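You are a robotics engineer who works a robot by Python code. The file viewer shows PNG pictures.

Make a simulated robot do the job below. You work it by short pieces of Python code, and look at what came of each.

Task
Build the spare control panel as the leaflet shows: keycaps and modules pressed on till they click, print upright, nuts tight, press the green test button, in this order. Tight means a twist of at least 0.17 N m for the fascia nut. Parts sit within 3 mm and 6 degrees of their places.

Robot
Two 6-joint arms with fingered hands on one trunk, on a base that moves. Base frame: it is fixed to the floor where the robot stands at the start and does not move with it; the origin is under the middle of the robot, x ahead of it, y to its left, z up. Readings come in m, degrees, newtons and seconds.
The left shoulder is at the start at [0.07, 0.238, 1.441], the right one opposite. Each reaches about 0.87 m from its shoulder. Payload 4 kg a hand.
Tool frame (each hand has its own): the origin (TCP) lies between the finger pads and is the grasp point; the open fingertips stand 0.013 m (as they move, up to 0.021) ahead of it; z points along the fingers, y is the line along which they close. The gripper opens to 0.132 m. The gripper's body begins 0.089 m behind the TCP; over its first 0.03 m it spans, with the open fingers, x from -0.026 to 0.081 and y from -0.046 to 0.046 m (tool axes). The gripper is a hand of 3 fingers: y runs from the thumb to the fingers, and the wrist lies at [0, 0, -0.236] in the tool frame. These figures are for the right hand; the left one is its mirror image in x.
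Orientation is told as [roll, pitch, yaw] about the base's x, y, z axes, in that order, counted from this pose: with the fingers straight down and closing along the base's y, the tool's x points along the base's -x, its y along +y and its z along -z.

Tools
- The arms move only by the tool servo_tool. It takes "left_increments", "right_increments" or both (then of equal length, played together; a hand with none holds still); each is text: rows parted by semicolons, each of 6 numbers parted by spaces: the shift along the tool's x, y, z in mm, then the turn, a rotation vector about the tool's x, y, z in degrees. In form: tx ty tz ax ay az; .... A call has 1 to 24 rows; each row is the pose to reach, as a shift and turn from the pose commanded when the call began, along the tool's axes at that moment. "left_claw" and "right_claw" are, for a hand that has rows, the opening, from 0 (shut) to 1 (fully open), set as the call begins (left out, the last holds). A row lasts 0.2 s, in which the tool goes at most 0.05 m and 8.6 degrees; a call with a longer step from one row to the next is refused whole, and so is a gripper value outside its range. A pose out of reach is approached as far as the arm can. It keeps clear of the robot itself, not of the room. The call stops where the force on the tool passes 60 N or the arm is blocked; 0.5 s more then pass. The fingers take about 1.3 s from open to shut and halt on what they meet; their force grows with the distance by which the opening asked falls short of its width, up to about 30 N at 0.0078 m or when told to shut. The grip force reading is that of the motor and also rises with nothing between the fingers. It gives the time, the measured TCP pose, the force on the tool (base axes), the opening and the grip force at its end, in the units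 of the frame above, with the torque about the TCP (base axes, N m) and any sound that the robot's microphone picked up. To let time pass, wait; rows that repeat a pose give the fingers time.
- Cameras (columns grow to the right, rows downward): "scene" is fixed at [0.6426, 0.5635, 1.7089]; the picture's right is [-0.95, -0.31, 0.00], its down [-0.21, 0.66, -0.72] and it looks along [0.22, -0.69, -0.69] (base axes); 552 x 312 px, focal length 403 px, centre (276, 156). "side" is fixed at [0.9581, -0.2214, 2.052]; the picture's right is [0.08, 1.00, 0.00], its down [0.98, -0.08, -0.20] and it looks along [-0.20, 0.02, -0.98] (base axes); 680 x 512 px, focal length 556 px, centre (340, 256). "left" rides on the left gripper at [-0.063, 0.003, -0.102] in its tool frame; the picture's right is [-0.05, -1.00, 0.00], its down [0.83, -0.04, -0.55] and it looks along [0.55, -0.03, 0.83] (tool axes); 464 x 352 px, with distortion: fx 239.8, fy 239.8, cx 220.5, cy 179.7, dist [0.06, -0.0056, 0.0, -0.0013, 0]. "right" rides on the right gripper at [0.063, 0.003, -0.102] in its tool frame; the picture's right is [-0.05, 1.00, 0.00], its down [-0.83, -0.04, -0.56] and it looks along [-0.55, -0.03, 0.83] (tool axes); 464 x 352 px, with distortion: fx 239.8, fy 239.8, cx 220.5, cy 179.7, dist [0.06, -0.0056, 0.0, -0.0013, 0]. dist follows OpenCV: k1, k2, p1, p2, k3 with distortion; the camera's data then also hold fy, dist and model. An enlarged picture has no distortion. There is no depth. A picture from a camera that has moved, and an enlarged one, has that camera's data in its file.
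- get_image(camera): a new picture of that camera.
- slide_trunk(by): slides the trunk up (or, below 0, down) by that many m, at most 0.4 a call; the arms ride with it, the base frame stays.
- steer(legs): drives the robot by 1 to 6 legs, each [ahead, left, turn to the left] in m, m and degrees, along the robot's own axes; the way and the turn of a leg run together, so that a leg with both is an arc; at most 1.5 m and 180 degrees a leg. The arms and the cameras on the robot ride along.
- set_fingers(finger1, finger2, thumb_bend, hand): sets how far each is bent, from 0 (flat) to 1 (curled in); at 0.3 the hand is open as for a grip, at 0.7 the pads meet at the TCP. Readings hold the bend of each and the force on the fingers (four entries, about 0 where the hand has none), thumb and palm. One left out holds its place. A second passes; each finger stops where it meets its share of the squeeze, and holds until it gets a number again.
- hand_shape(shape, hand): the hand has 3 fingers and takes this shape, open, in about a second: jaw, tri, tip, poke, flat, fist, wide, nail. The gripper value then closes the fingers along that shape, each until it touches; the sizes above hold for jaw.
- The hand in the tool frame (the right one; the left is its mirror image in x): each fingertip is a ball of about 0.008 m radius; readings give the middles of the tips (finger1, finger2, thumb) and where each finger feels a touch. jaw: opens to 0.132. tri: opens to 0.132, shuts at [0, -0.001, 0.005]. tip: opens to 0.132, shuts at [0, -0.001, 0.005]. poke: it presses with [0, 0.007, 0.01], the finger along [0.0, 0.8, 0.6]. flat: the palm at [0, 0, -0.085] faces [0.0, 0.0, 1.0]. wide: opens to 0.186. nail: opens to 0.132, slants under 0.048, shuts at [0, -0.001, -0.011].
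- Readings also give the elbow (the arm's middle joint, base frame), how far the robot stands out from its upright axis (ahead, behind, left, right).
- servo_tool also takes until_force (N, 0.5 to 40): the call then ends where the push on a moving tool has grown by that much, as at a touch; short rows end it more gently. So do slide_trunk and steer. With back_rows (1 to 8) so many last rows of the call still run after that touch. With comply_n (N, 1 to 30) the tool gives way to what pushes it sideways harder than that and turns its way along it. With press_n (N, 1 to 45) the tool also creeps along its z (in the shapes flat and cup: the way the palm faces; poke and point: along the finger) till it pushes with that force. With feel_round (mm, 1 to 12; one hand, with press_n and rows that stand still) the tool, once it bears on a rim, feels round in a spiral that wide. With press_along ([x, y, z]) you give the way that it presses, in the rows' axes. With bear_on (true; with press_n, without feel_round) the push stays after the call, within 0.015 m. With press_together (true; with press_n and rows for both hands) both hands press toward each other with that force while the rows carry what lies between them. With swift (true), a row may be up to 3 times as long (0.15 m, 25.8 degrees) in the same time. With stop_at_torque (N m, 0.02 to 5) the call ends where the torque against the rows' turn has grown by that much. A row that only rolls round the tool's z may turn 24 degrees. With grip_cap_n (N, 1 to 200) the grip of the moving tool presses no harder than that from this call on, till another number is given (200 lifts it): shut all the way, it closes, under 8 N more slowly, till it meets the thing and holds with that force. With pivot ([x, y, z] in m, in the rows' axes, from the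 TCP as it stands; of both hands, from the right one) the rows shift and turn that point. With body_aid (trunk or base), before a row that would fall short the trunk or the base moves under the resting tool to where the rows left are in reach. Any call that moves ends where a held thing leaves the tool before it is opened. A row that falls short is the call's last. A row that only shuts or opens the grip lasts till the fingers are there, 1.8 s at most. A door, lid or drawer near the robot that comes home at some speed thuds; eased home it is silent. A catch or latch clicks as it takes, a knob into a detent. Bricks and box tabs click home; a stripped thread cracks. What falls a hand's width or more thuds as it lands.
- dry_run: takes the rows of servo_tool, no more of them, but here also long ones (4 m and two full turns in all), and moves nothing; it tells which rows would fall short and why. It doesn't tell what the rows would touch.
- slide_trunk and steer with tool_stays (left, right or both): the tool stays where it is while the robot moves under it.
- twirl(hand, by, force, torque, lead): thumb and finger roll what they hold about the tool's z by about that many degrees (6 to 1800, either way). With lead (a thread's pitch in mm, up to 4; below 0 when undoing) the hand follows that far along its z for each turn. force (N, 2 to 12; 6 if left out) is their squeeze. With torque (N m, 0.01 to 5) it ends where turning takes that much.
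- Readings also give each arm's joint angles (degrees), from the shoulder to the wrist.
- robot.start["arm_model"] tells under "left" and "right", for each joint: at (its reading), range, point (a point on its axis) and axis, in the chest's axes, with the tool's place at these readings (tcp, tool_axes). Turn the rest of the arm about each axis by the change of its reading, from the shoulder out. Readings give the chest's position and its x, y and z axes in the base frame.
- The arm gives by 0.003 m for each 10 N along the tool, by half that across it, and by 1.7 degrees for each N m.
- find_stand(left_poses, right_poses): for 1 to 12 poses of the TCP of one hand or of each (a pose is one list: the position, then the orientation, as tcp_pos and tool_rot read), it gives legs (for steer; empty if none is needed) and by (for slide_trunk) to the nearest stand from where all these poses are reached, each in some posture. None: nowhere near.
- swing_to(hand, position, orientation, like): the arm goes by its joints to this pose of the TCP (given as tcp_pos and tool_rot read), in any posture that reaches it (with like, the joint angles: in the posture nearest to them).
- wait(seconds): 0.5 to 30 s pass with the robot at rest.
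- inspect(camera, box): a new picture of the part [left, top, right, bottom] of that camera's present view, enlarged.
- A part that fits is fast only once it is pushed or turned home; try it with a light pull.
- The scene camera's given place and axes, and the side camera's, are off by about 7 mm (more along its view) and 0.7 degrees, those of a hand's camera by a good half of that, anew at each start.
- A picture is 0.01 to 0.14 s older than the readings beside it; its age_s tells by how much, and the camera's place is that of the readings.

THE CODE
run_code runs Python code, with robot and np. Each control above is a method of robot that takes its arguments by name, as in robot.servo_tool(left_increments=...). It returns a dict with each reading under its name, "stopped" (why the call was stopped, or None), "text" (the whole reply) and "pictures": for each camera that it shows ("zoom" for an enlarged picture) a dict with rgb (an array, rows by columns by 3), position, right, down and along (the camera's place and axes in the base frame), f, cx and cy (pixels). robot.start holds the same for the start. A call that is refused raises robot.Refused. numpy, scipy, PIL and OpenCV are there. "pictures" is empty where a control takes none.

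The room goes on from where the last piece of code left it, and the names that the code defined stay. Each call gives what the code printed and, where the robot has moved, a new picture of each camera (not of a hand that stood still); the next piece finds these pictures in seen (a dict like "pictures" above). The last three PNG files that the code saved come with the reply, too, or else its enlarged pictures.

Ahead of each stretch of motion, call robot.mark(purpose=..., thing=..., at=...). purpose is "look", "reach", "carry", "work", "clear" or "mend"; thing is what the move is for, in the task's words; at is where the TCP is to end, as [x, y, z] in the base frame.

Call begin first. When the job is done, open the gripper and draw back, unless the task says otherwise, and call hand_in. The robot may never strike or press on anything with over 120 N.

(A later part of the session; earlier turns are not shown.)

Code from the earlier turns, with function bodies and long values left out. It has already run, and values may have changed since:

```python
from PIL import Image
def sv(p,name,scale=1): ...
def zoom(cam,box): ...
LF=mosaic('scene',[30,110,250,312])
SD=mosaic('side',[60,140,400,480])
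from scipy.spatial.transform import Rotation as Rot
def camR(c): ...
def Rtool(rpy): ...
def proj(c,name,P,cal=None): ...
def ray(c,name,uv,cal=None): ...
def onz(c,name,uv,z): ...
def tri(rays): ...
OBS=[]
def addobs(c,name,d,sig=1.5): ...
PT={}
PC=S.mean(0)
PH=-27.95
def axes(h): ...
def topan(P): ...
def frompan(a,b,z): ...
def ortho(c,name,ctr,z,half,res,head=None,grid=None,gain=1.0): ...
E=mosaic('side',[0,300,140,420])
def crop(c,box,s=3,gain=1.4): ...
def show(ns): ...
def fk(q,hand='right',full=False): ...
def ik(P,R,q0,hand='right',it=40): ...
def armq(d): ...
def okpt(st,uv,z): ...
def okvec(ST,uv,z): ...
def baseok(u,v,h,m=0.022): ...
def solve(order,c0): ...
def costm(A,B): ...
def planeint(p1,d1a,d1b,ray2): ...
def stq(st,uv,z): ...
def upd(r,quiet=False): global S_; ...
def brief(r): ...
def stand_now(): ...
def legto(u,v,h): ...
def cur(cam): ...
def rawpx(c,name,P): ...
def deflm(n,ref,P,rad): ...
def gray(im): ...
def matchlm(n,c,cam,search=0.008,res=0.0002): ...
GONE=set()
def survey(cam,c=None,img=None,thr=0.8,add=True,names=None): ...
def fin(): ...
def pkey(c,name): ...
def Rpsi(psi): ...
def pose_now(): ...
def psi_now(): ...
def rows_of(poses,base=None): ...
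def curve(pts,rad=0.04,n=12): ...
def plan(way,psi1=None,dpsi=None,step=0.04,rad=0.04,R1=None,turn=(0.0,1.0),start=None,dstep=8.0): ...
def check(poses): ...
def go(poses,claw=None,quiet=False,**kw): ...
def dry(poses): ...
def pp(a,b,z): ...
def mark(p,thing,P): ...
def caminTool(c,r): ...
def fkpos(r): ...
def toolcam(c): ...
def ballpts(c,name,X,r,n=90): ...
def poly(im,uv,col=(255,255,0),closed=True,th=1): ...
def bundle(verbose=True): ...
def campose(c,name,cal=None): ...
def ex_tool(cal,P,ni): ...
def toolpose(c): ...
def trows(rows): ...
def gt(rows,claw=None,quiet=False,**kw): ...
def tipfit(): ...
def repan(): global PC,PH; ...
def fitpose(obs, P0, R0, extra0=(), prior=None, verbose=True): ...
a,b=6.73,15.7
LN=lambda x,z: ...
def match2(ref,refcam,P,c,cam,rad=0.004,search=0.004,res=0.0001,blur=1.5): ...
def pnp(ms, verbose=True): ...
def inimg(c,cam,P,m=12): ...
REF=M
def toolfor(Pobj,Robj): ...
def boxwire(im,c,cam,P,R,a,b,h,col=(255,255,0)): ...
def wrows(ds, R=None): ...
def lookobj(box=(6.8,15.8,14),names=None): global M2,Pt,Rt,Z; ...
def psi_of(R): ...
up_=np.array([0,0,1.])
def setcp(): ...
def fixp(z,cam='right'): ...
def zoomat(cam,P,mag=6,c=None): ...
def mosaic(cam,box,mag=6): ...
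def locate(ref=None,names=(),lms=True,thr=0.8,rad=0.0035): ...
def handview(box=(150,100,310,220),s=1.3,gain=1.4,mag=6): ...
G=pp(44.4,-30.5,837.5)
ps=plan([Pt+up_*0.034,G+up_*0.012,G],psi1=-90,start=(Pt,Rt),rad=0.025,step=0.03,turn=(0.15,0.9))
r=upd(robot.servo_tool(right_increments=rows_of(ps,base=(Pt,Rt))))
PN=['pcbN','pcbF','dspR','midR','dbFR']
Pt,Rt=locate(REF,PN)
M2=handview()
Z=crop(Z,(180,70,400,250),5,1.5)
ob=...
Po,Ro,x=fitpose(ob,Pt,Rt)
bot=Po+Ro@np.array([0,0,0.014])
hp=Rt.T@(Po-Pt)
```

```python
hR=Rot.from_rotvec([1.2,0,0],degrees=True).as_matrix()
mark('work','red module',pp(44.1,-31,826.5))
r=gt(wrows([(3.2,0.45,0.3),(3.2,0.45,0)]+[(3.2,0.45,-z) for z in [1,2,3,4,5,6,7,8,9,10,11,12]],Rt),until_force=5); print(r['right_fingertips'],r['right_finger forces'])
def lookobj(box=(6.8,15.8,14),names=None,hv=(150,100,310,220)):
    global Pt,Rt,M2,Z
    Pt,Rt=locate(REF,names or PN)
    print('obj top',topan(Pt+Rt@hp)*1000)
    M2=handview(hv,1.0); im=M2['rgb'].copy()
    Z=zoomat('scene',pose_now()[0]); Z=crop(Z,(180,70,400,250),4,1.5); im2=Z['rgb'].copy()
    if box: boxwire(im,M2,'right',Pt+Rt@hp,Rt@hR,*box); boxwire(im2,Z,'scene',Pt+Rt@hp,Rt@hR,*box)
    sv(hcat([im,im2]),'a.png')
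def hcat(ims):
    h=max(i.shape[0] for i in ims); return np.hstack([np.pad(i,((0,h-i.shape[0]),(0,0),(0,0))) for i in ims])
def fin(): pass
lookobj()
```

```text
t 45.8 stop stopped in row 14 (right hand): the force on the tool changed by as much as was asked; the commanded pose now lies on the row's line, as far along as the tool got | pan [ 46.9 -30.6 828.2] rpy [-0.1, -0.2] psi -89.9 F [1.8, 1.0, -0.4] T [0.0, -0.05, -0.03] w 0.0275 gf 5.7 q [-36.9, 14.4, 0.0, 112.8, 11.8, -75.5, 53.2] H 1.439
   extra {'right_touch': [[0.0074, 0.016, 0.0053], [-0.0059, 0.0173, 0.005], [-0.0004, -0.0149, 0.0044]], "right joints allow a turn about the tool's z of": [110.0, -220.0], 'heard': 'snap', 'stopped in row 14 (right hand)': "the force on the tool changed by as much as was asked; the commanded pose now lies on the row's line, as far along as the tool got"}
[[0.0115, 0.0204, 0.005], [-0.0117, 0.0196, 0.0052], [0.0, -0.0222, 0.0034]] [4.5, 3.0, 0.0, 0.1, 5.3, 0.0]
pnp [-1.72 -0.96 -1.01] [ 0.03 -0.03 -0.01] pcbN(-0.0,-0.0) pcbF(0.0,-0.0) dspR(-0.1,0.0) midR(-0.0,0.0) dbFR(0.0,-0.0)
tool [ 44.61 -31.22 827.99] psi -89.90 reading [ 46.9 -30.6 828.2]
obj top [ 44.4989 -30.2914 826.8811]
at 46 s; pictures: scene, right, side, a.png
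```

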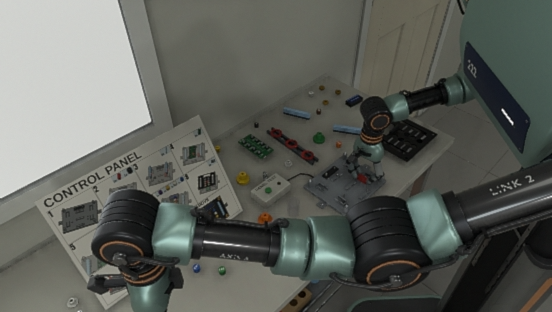

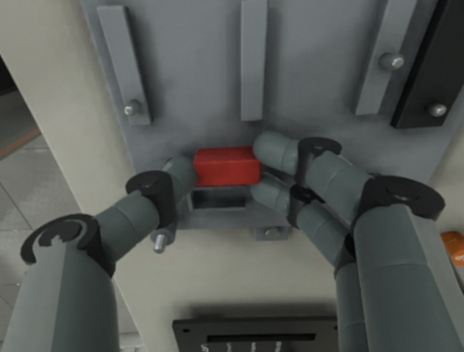

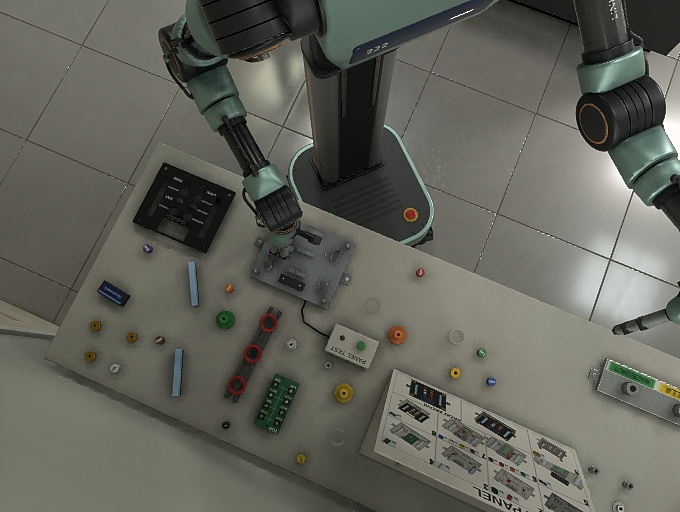

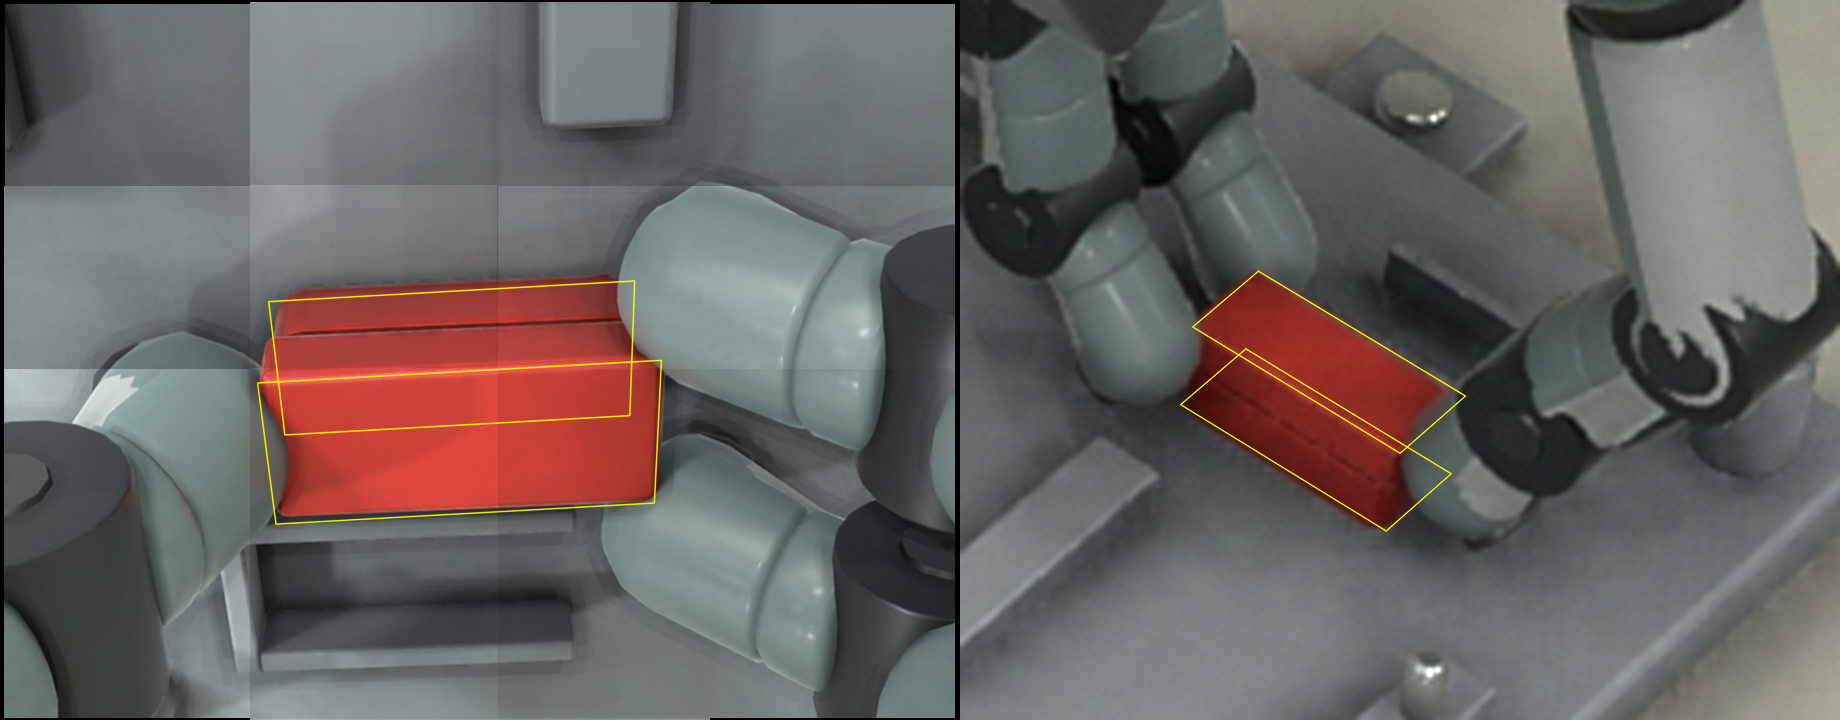

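```python
r=gt([(0,0,0)]*3,press_n=7)
Pt,Rt=locate(REF,PN); print('obj top',topan(Pt+Rt@hp)*1000)
r=gt([(0,0,-z) for z in [1.5,2.5,3.5,4.2]]+[(0,0,-4.2)]); print(r['right_finger forces'])
lookobj()
```

```text
t 46.5 stop None | pan [ 46.3 -31.4 827.7] rpy [0.0, -0.1] psi -89.9 F [0.6, 2.4, 8.6] T [0.0, -0.06, -0.02] w 0.0278 gf 6.4 q [-36.8, 14.4, 0.0, 112.4, 11.9, -75.0, 53.1] H 1.4401
   extra {'left_mean force': [0.15, 0.11, -0.27], 'right_mean force': [1.38, 2.45, 4.28], 'right_touch': [[0.0087, 0.0168, 0.0047], [-0.006, 0.0163, 0.0048], [0.0001, -0.0149, 0.0033]], "right joints allow a turn about the tool's z of": [120.0, -220.0]}
pnp [-0.9  -0.83 -1.16] [ 0.02 -0.01 -0.02] pcbN(-0.0,0.0) pcbF(0.0,-0.0) dspR(-0.0,0.0) midR(-0.0,-0.0) dbFR(0.0,-0.0)
tool [ 44.7  -31.15 826.56] psi -89.92 reading [ 46.3 -31.4 827.7]
obj top [ 44.5951 -30.2186 825.4573]
t 47.6 stop None | pan [ 47.  -30.4 827.8] rpy [-0.2, -0.2] psi -90.0 F [0.7, 4.2, -0.6] T [0.04, -0.03, 0.0] w 0.0276 gf 5.9 q [-36.8, 14.6, 0.0, 112.7, 12.1, -75.5, 53.3] H 1.4393
   extra {'right_touch': [[0.0079, 0.0155, 0.0054], [-0.0062, 0.0158, 0.0048], [0.0002, -0.0157, 0.0044]], "right joints allow a turn about the tool's z of": [110.0, -220.0]}
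[4.2, 2.4, 0.0, 0.0, 6.0, 0.0]
pnp [ 0.74 -0.43 -0.31] [ 0.01  0.03 -0.03] pcbN(0.0,0.0) pcbF(0.0,-0.0) dspR(-0.0,-0.0) midR(-0.0,0.0) dbFR(0.0,-0.0)
tool [ 44.83 -30.84 827.88] psi -89.96 reading [ 47.  -30.4 827.8]
obj top [ 44.7234 -29.9105 826.7726]
at 48 s; pictures: scene, side, a.png
```

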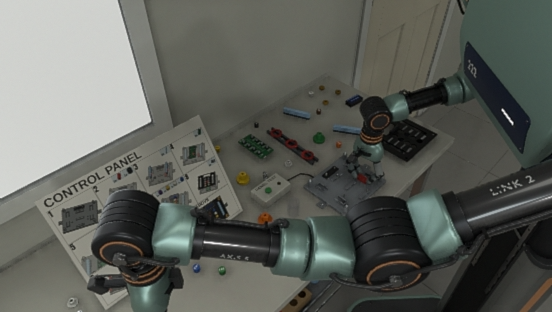

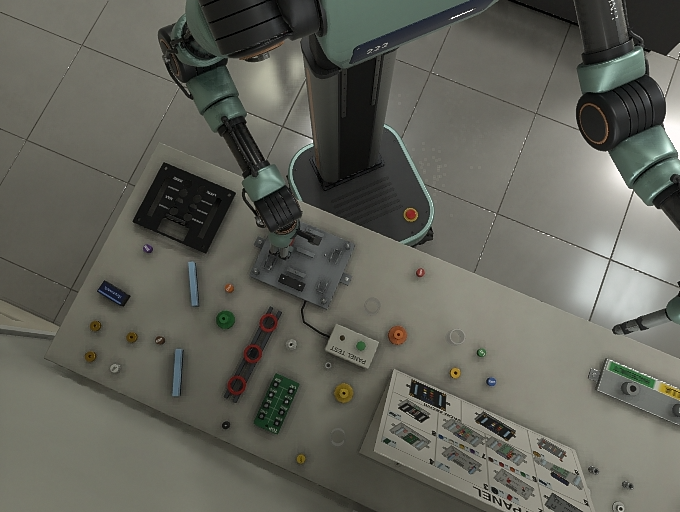

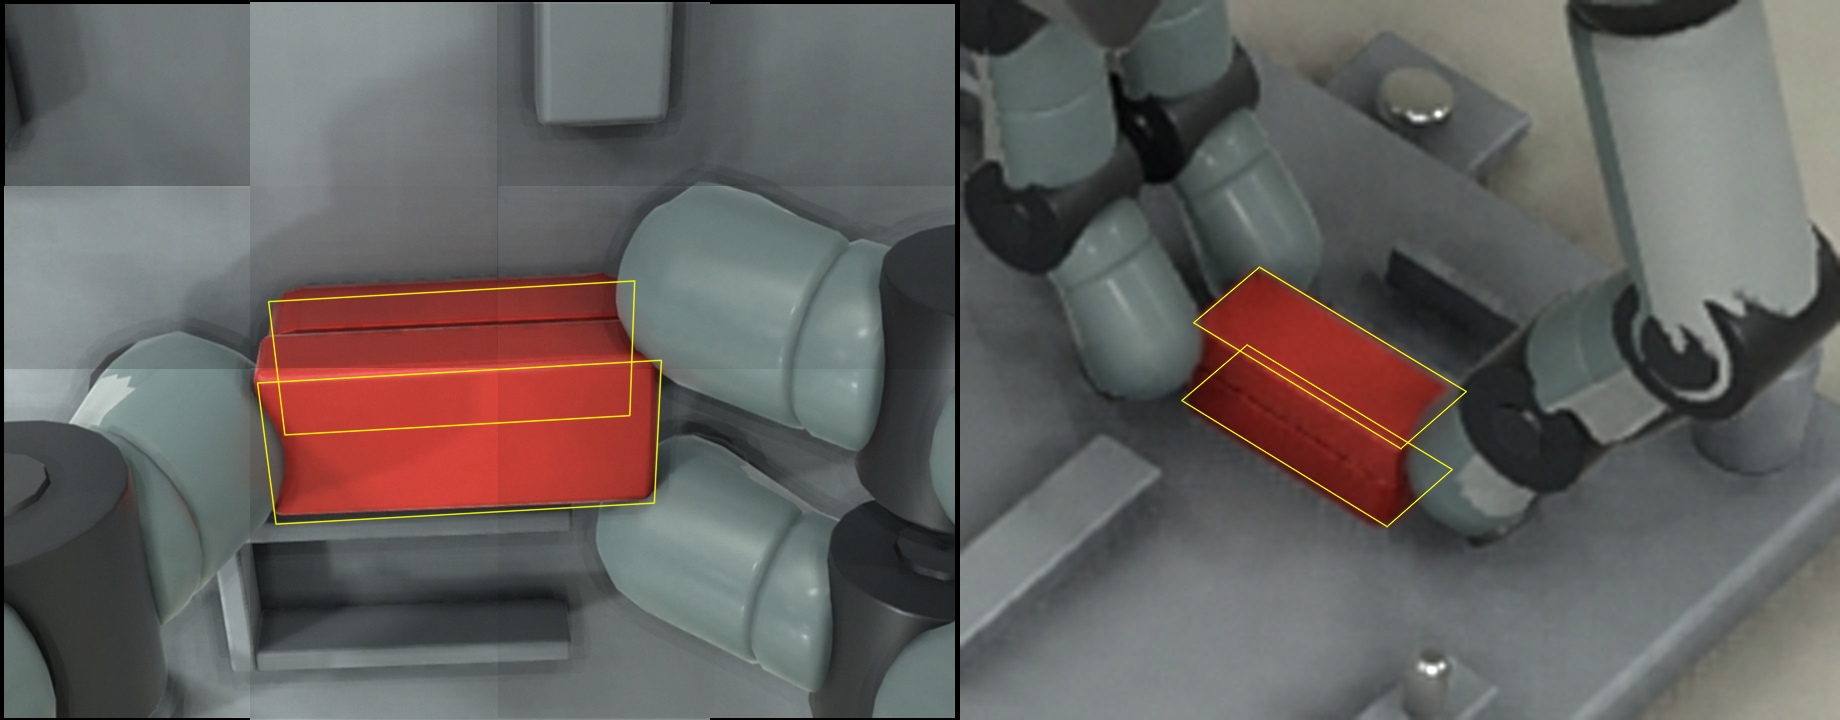

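```python
r=gt([(0,0,-1.3)]*3); print(r['right_finger forces'])
Pt,Rt=locate(REF,PN); print('obj top if it followed',topan(Pt+Rt@hp)*1000)
```

```text
t 48.3 stop None | pan [ 46.6 -30.4 829.5] rpy [-0.3, -0.1] psi -90.1 F [1.1, 2.2, -3.5] T [-0.02, 0.02, -0.03] w 0.0273 gf 6.5 q [-36.9, 14.7, 0.0, 112.9, 12.2, -75.6, 53.3] H 1.4393
   extra {'left_mean force': [0.11, 0.04, 0.2], 'right_mean force': [1.08, 3.74, -2.97], 'right_touch': [[0.008, 0.0162, 0.005], [-0.0057, 0.0163, 0.005], [0.0, -0.0162, 0.0038]], "right joints allow a turn about the tool's z of": [110.0, -220.0]}
[3.9, 2.1, 0.1, 0.0, 4.9, 0.0]
pnp [-0.85 -2.02  1.24] [ 0.03 -0.09  0.03] pcbN(-0.0,-0.0) pcbF(0.1,-0.0) dspR(-0.1,0.0) midR(0.0,-0.0) dbFR(-0.0,0.0)
tool [ 45.02 -30.77 828.38] psi -89.93 reading [ 46.6 -30.4 829.5]
obj top if it followed [ 44.9081 -29.847  827.2705]
at 48 s; pictures: scene, side, 629_zoom.png, 630_zoom.png, 631_zoom.png
```

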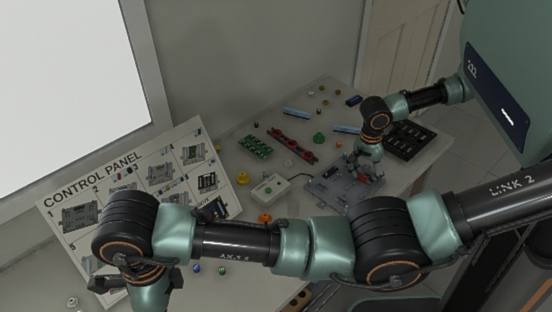

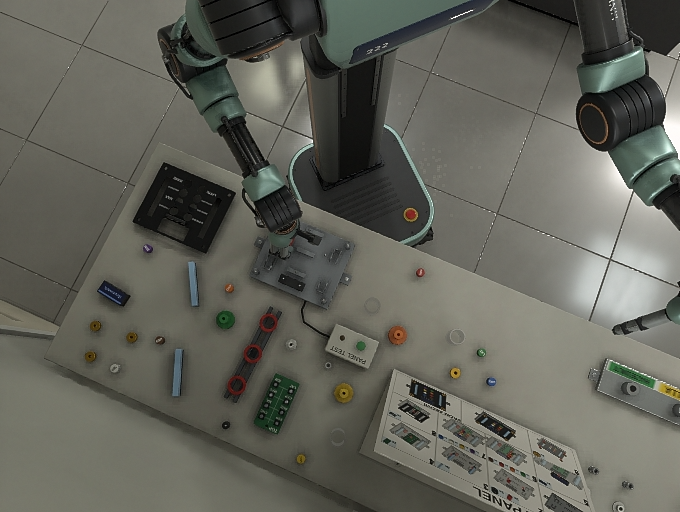

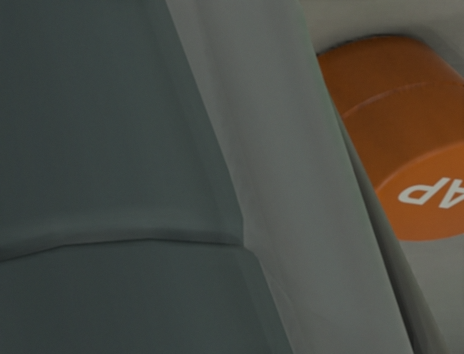

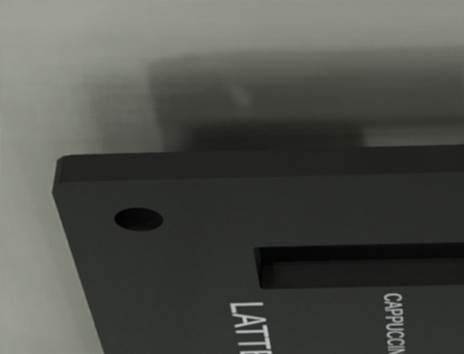

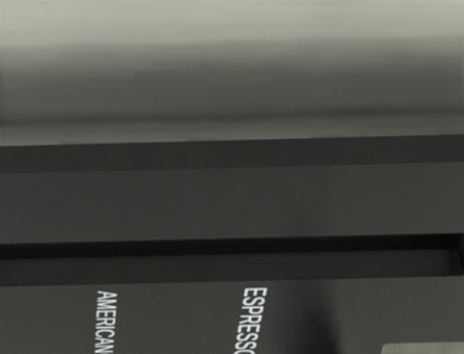

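```python
def fin(): Image.new('RGB',(8,8)).save('z.png')
def onv(c,name,uv,vv):
    p,d=ray(c,name,uv); v,u=axes(PH); return p+d*(vv-(p-PC)@v)/(d@v)
for uv in [(858,105),(752,85),(845,0),(1095,190)]: print(uv,topan(onv(LF,'scene',uv,0.45)),topan(onv(LF,'scene',uv,0.42)))
show(['buz','buzp','MAC','MIL','ESP','CAP','RIN','LAT','CHO','LAME','nut1','nut2','nut3','nut4'])
o1=ortho(SD,'side',PT['buz'],PT['buz'][2],0.02,0.00005,grid=0.005,gain=2)
o2=ortho(SD,'side',PT['buzp'],PT['buzp'][2],0.02,0.00005,grid=0.005,gain=1.6)
sv(hcat([o1,o2]),'a.png')
st=stand_now(); print(st)
bz=topan(PT['buz'])*1000
for H in [1.36,1.34,1.32,1.30]: print(H,stq(st[:3]+(H,),bz[:2],0.814),stq(st[:3]+(H,),bz[:2],0.855))
```

```text
(858, 105) [-0.284   0.45    0.9327] [-0.2986  0.42    0.9586]
(752, 85) [-0.3353  0.45    0.9752] [-0.3483  0.42    0.9997]
(845, 0) [-0.2778  0.45    0.9952] [-0.2927  0.42    1.0191]
(1095, 190) [-0.1535  0.45    0.7937] [-0.1725  0.42    0.8243]
buz [  2.2 395.6 814.4]
buzp [-44.1 -30.  819.2]
MAC [-174.4  393.   816.8]
MIL [276.5 384.  815.9]
ESP [215.  291.  816.5]
CAP [124.7 125.  816.7]
RIN [336.1 116.4 816.3]
LAT [-448.    32.7  817.7]
CHO [-489.2   83.2  818.2]
LAME [-254.6  -83.8  823.8]
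nut1 [361.1 319.3 813.8]
nut2 [275.6 309.5 812.9]
nut3 [339.3 383.1 813.3]
nut4 [-410.3   97.   814.6]
(np.float64(0.0019362399913006722), np.float64(-0.38998022341755084), np.float64(47.4174813547375), 1.4393)
1.36 None [44.95 33.37 24.89 76.18  1.19 14.27]
1.34 None [41.3  34.68 33.97 81.75  1.16 16.61]
1.32 [45.24 33.3  24.25 75.82  1.15 14.11] [39.45 35.89 40.04 85.98  1.14 18.26]
1.3 [41.43 34.62 33.62 81.52  1.12 16.51] [38.44 37.05 44.73 89.62  1.12 19.58]
at 48 s; pictures: a.png
```

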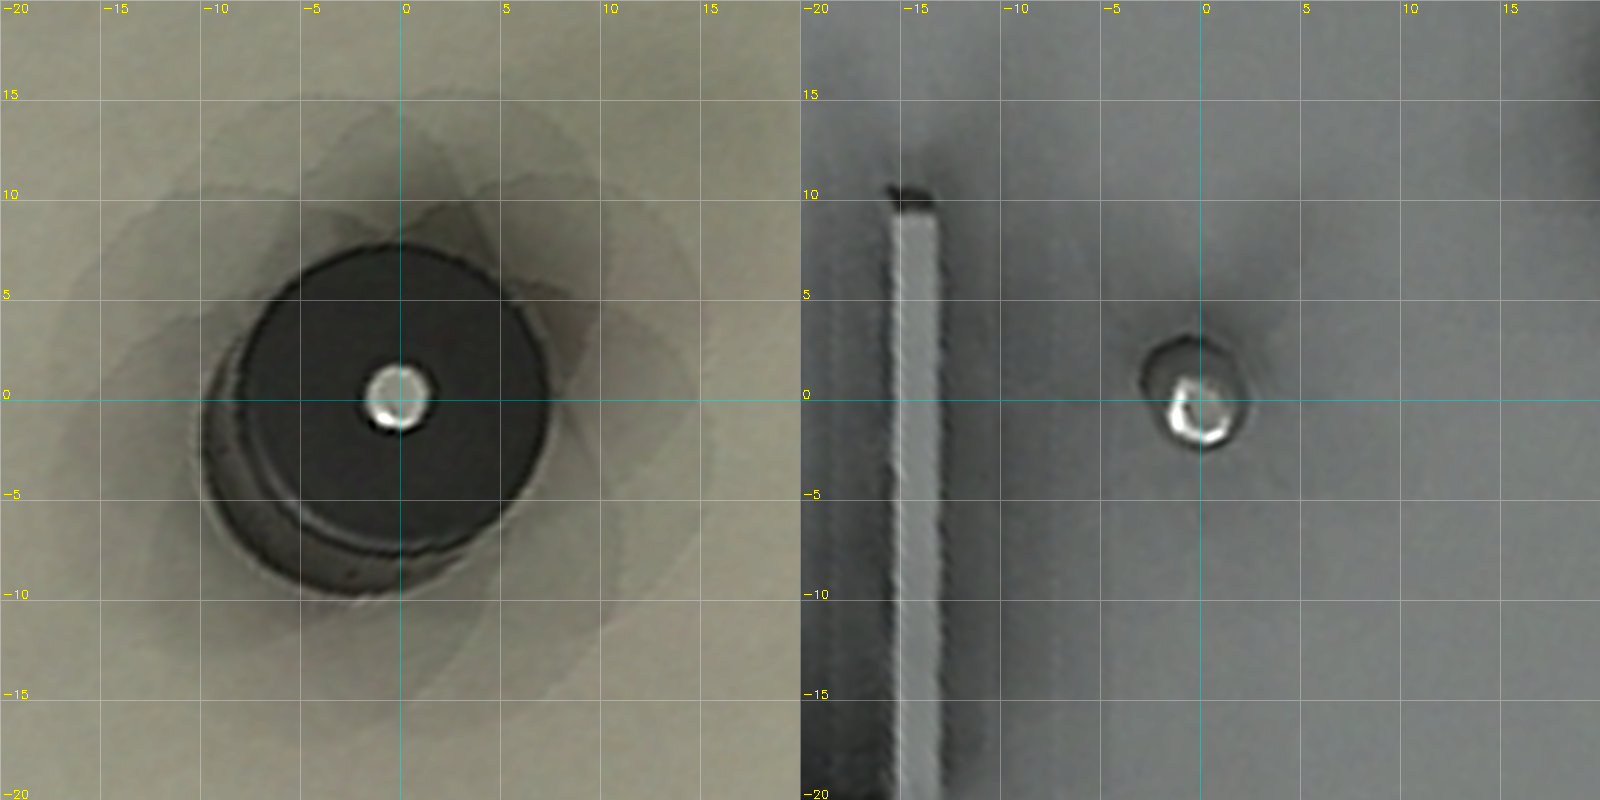

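```python
Wa=mosaic('scene',[335,0,385,95]); Wa=crop(Wa,(0,0,300,570),2,1.6)
Wb=mosaic('side',[0,305,70,350]); Wb=crop(Wb,(0,0,420,270),3,1.8)
sv(hcat([Wa['rgb'],Wb['rgb']]),'a.png')
```

```text
at 48 s; pictures: a.png
```

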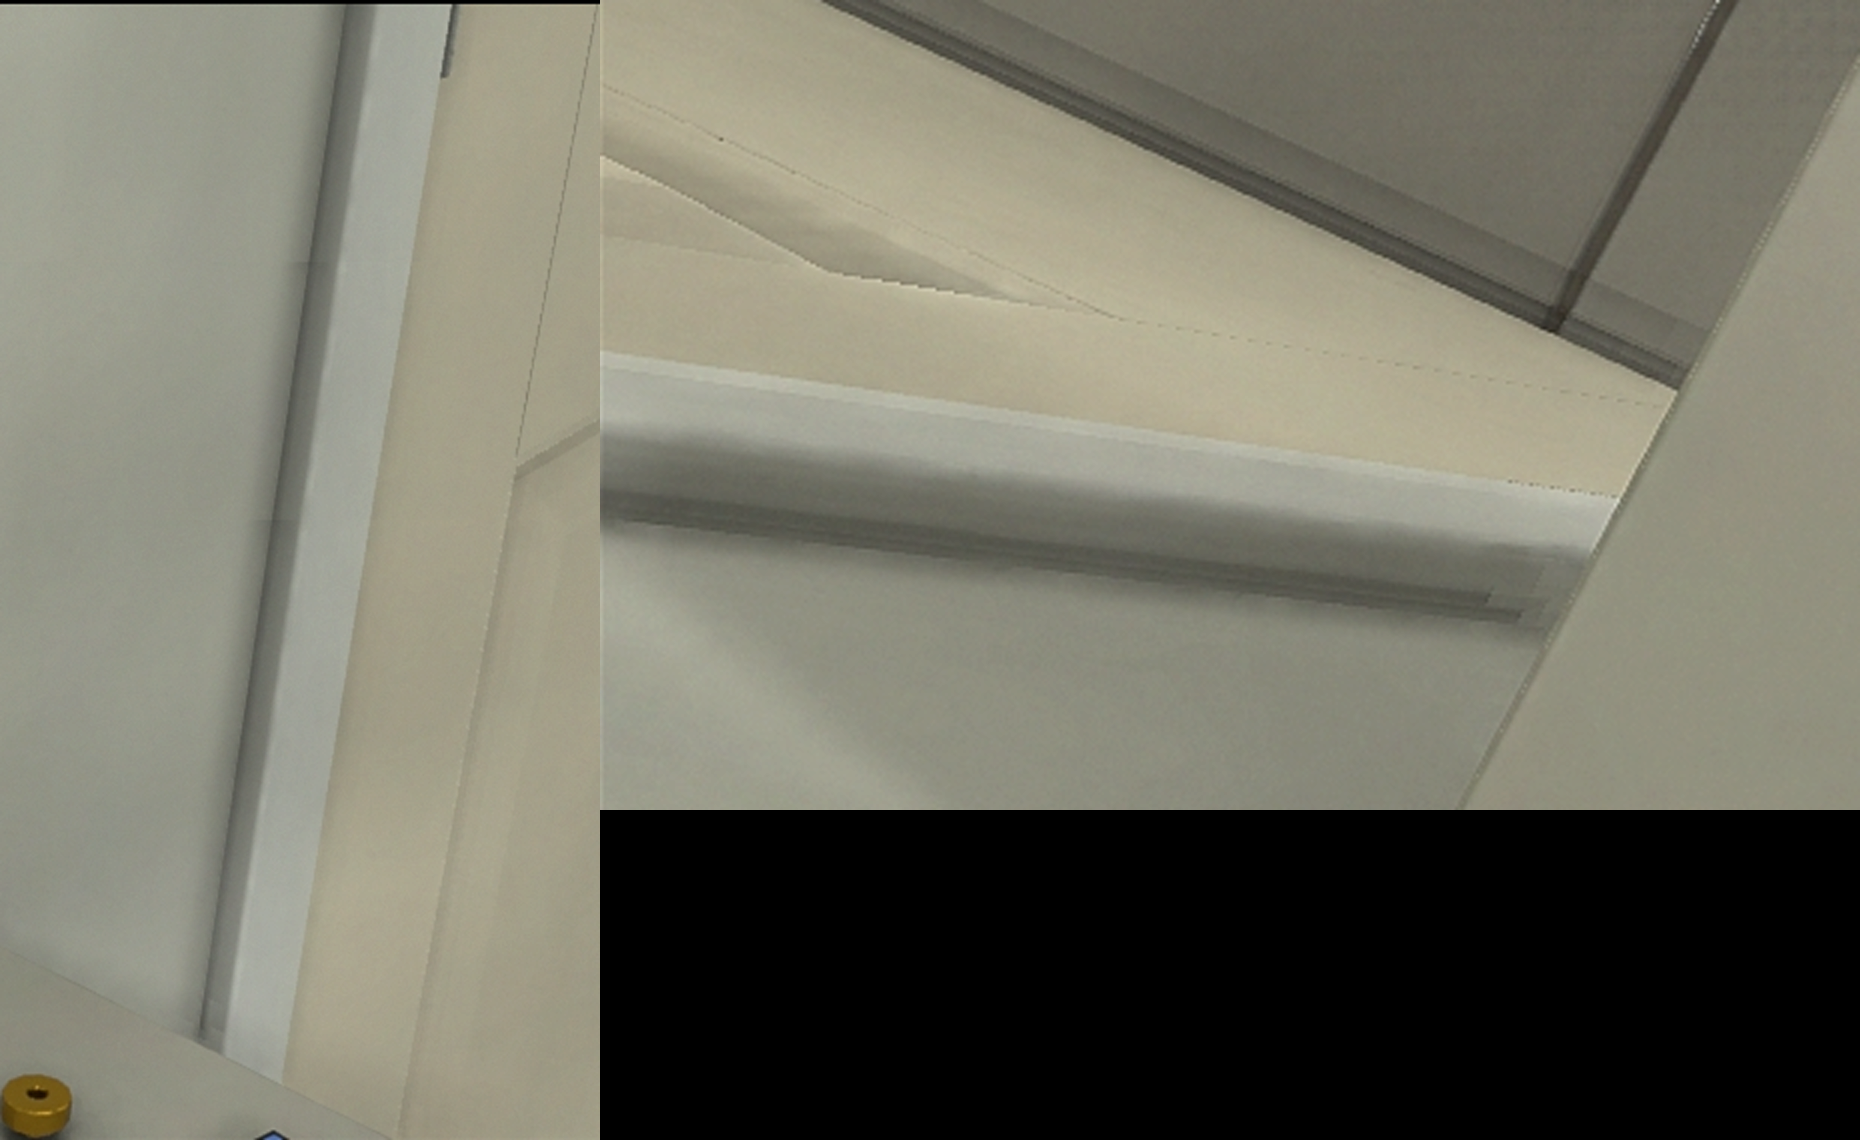

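```python
def vline(rs):
    A=[];B_=[]
    for p,d in rs:
        n=np.array([-d[1],d[0]]); n/=np.linalg.norm(n); A.append(n); B_.append(n@p[:2])
    x=np.linalg.lstsq(np.array(A),np.array(B_),rcond=None)[0]; return topan(np.r_[x,0])*1000,(np.array(A)@x-B_)*1000
print('junction',vline([ray(Wa,'scene',(344,10)),ray(Wa,'scene',(203,1000)),ray(Wb,'side',(5,503)),ray(Wb,'side',(880,602))]))
print('front edge',vline([ray(Wa,'scene',(374,10)),ray(Wa,'scene',(228,1000)),ray(Wb,'side',(5,428)),ray(Wb,'side',(880,540))]))
print('door bottom',topan(onz(Wb,'side',(950,330),0.008))*1000,topan(onz(Wb,'side',(230,3),0.008))*1000)
print('table back',topan(onz(E,'side',(264,347),0.8))*1000,topan(onz(E,'side',(835,611),0.8))*1000)
fin()
```

```text
junction (array([641.2359, 444.9788,   0.    ]), array([-0.01  ,  0.0115, -0.4158,  0.4144]))
front edge (array([644.1491, 435.4555,   0.    ]), array([ 0.1279, -0.1273, -0.238 ,  0.2375]))
door bottom [856.651  451.3286   8.    ] [1025.0481  451.5185    8.    ]
table back [436.3993 427.9614 800.    ] [198.7719 428.0191 800.    ]
at 48 s; pictures: z.png
```

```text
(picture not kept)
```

```python
def Rlean(psi,ly=0,lx=0): return Rpsi(psi)@Rot.from_rotvec([lx,ly,0],degrees=True).as_matrix()
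Rb=Rlean(25,-5); print('tool z in pan',topan(PC+Rb[:,2])[:2])
def run(ps,claw=None,base=None,quiet=False,**kw):
    a=dict(right_increments=rows_of(ps,base=base or (Pt,Rt)),**kw)
    if claw is not None: a['right_claw']=float(claw)
    return upd(robot.servo_tool(**a),quiet)
def safe(ps,base=None):
    ok=check(ps); t=robot.dry_run(right_increments=rows_of(ps,base=base or (Pt,Rt)))['text']
    if 'short' in t or not ok: print(t); return False
    return True
G=pp(2,385,975)
ps=[(Pt,Rt)]+plan([Pt+up_*0.05,pp(20,200,960),G],R1=Rb,psi1=25,start=(Pt,Rt),rad=0.07,step=0.045,turn=(0.08,0.95))
if safe(ps):
    mark('clear','red module',Pt+up_*0.04)
    r=run(ps[:3],claw=0.30)
    mark('reach','black module',pp(2,392,850))
    r=run(ps[3:],base=ps[2],claw=0.22)
    print(r['right_fingertips'])
```

```text
tool z in pan [-0.0368  0.079 ]
rows 18 ik err 0.0001 qmin [-37.  14.   0.  57.  12. -89. -87.] qmax [ 27.  45.   0. 121.  42. -76.  55.] qend [ 27.  39.   0.  57.  34. -85. -87.]
t 51.0 stop None | pan [ 46.4 -10.3 880.3] rpy [0.1, -0.6] psi -84.8 F [-1.0, -0.2, -0.6] T [0.0, 0.04, -0.04] w 0.0377 gf 0.0 q [-37.1, 21.7, 0.0, 121.7, 16.7, -83.1, 53.7] H 1.4395
   extra {"right joints allow a turn about the tool's z of": [110.0, -220.0]}
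t 54.5 stop None | pan [  5.  385.2 979.8] rpy [0.1, -4.8] psi 24.8 F [0.3, -0.1, 0.1] T [0.0, -0.01, -0.02] w 0.0285 gf 0.1 q [25.4, 40.5, 0.0, 60.2, 35.7, -86.7, -86.1] H 1.4393
   extra {"right joints allow a turn about the tool's z of": [250.0, -80.0]}
[[0.012, 0.0224, 0.0048], [-0.0114, 0.022, 0.0065], [-0.0004, -0.0235, 0.0044]]
at 54 s; pictures: scene, right, side
```

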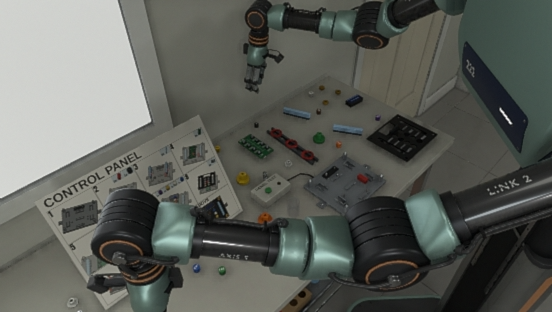

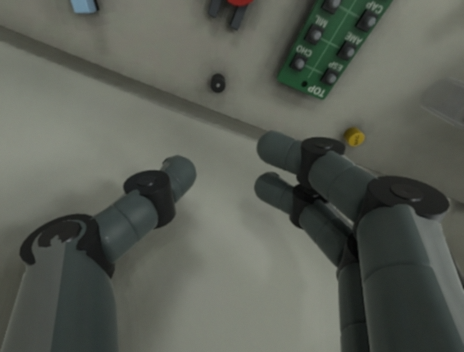

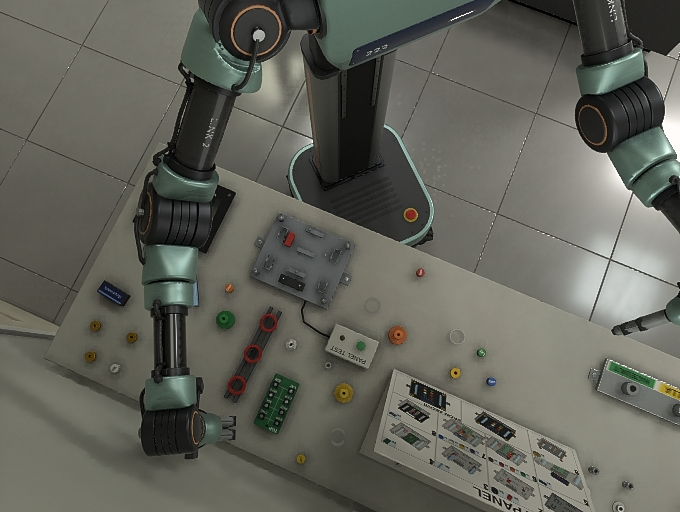

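```python
setcp(); survey('right',names=['LMAC','Ltop','Lpcb2'])
r=upd(robot.slide_trunk(by=-0.125)); print(r['left_tcp_pos'])
setcp(); survey('right',names=['LMAC','Ltop','Lpcb2'])
M2=handview((130,60,330,220),1.2); sv(M2,'a.png')
```

```text
right LMAC 0.95 (0.4,0.8); Ltop 0.98 (0.1,0.6); Lpcb2 0.94 (-0.4,-1.8)
t 56.5 stop None | pan [  5.9 387.4 855.7] rpy [0.0, -5.1] psi 24.8 F [0.4, 0.0, -0.6] T [-0.01, 0.01, 0.0] w 0.0285 gf 0.1 q [25.4, 40.5, 0.0, 60.3, 35.6, -86.7, -86.0] H 1.314
[0.897, 0.3435, 0.959]
right Ltop 0.97 (-1.5,1.1); Lpcb2 0.95 (-2.5,0.6)
at 57 s; pictures: scene, right, left, side, z.png, a.png
```

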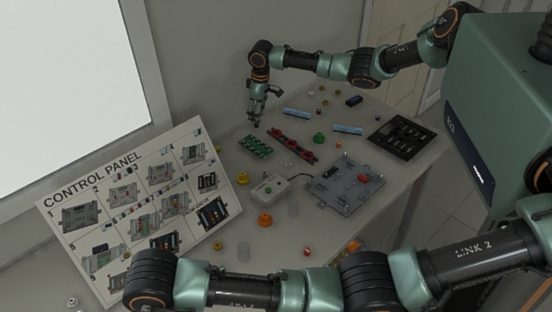

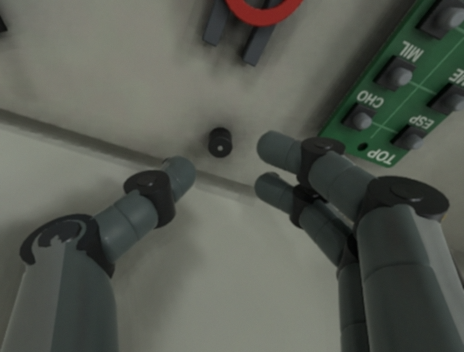

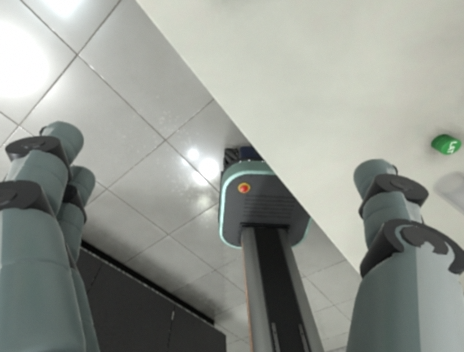

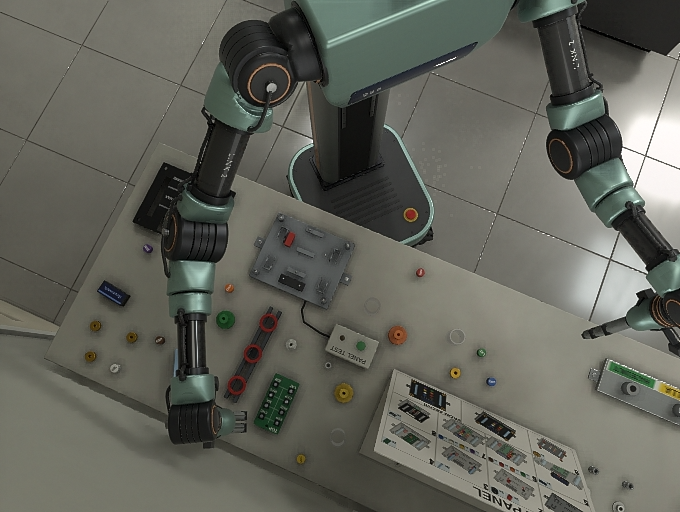

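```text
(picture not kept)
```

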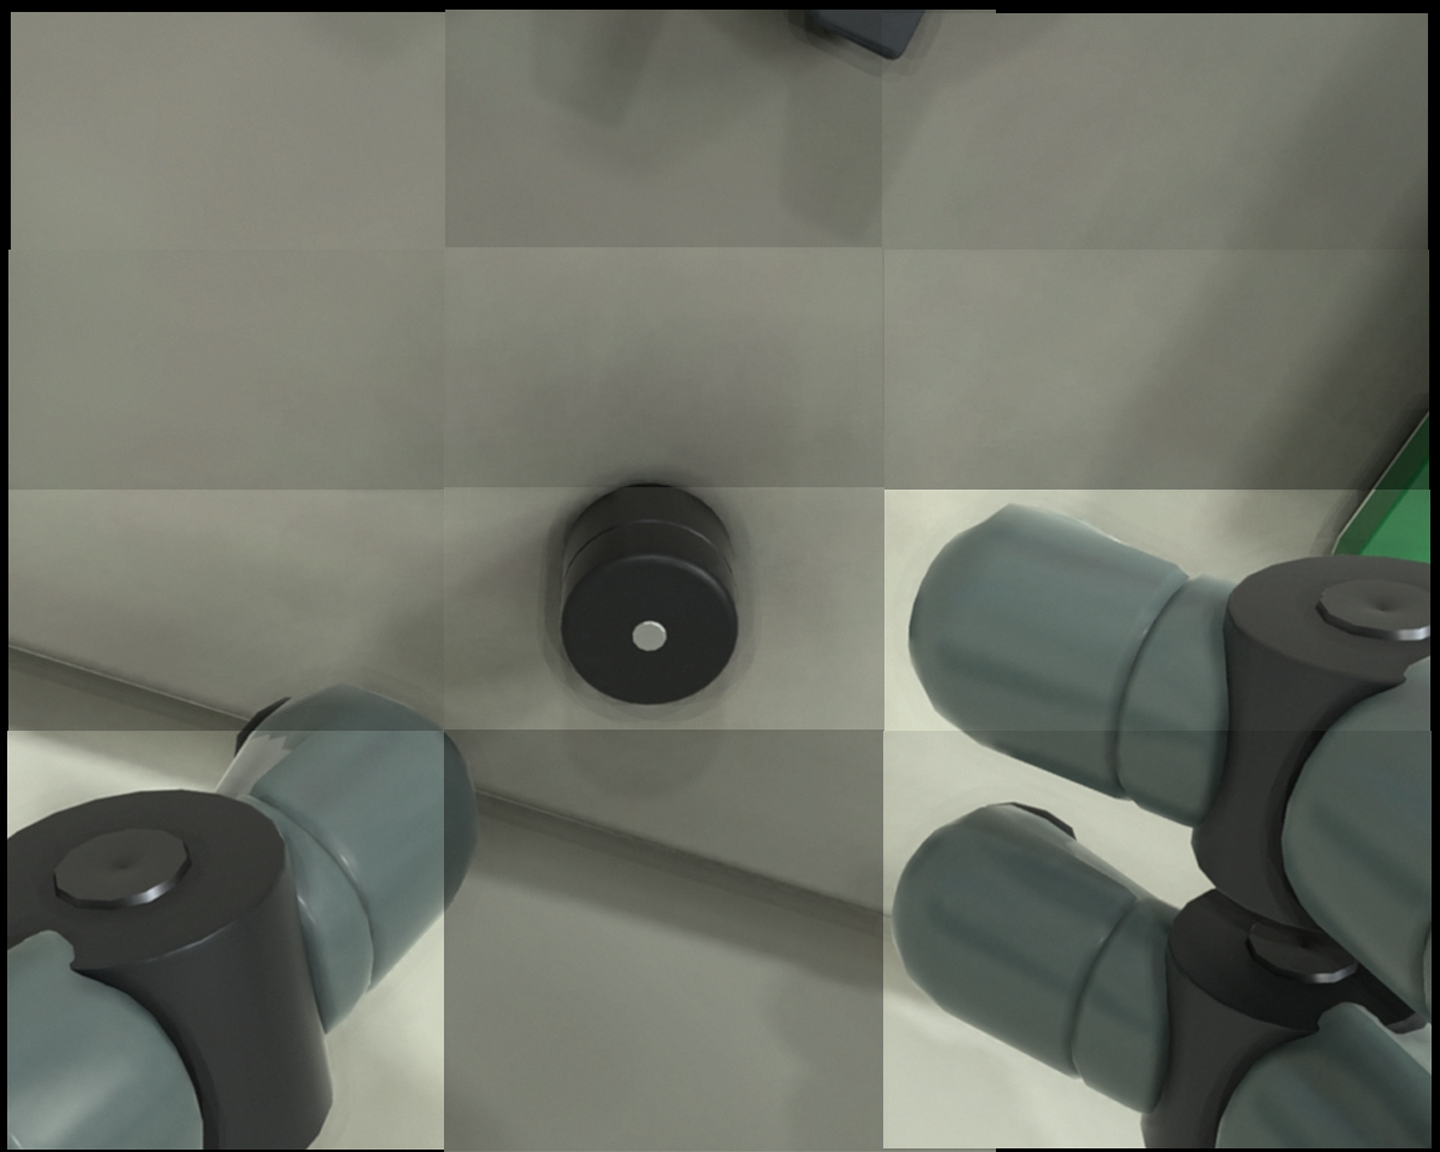

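```python
OBS[:]=[o for o in OBS if not(o[2] in('Lpcb1','Lpcb2'))]; GONE|={'Lpcb1','Lpcb2'}
addobs(M2,'right',{'buz':(649.5,635.5)},sig=1.2)
def ringpts(P,R,r,z,n=72,t0=0,t1=360):
    t=np.radians(np.linspace(t0,t1,n)); return P+np.stack([r*np.cos(t),r*np.sin(t),np.full(n,z)],1)@R.T/1000
Mw=handview((300,60,464,200),1.0); sv(Mw,'b.png')
bundle(); show(['buz','Ltop','bhF','MAC','LMAC'])
Pt,Rt=toolpose(M2); print(topan(Pt)*1000)
im=M2['rgb'].copy()
for z in (0,13): poly(im,proj(M2,'right',ringpts(PT['buz'],Rpsi(25),8,z)))
sv(im,'a.png')
```

```text
side [ 3.19  1.37 -2.91] [ 0.25  0.11 -0.15] +- [1.9 1.9 1.4]
scene [-2.24  0.45  0.7 ] [ 0.47 -0.13  0.57] +- [1.4 1.6 1.5]
right [-2.73 -2.59  4.48] [-0.17  0.39  0.07] +- [0.3 0.3 0.3]
rms 0.30875157804539644 []
  pose right [-0.03  0.39  0.46] [-0.01 -0.02 -0.  ]
  pose right [ 0.58 -0.18  0.11] [0.03 0.02 0.02]
  pose right [-0.46 -0.53  0.04] [ 0.01 -0.01  0.  ]
  pose right [ 0.35  0.33 -0.72] [-0.04  0.03  0.  ]
  pose right [ 0.22 -0.01 -0.28] [-0.    0.04 -0.01]
  pose right [-0.43 -0.86 -0.09] [ 0.03 -0.01 -0.  ]
buz [  1.8 396.  814.8]
Ltop [-93.8 361.4 816.9]
bhF [-79.6 361.6 817.1]
MAC [-174.6  393.4  816.9]
LMAC [-174.6  393.4  817. ]
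[  3.5077 386.2589 855.6851]
at 57 s; pictures: b.png, a.png
```

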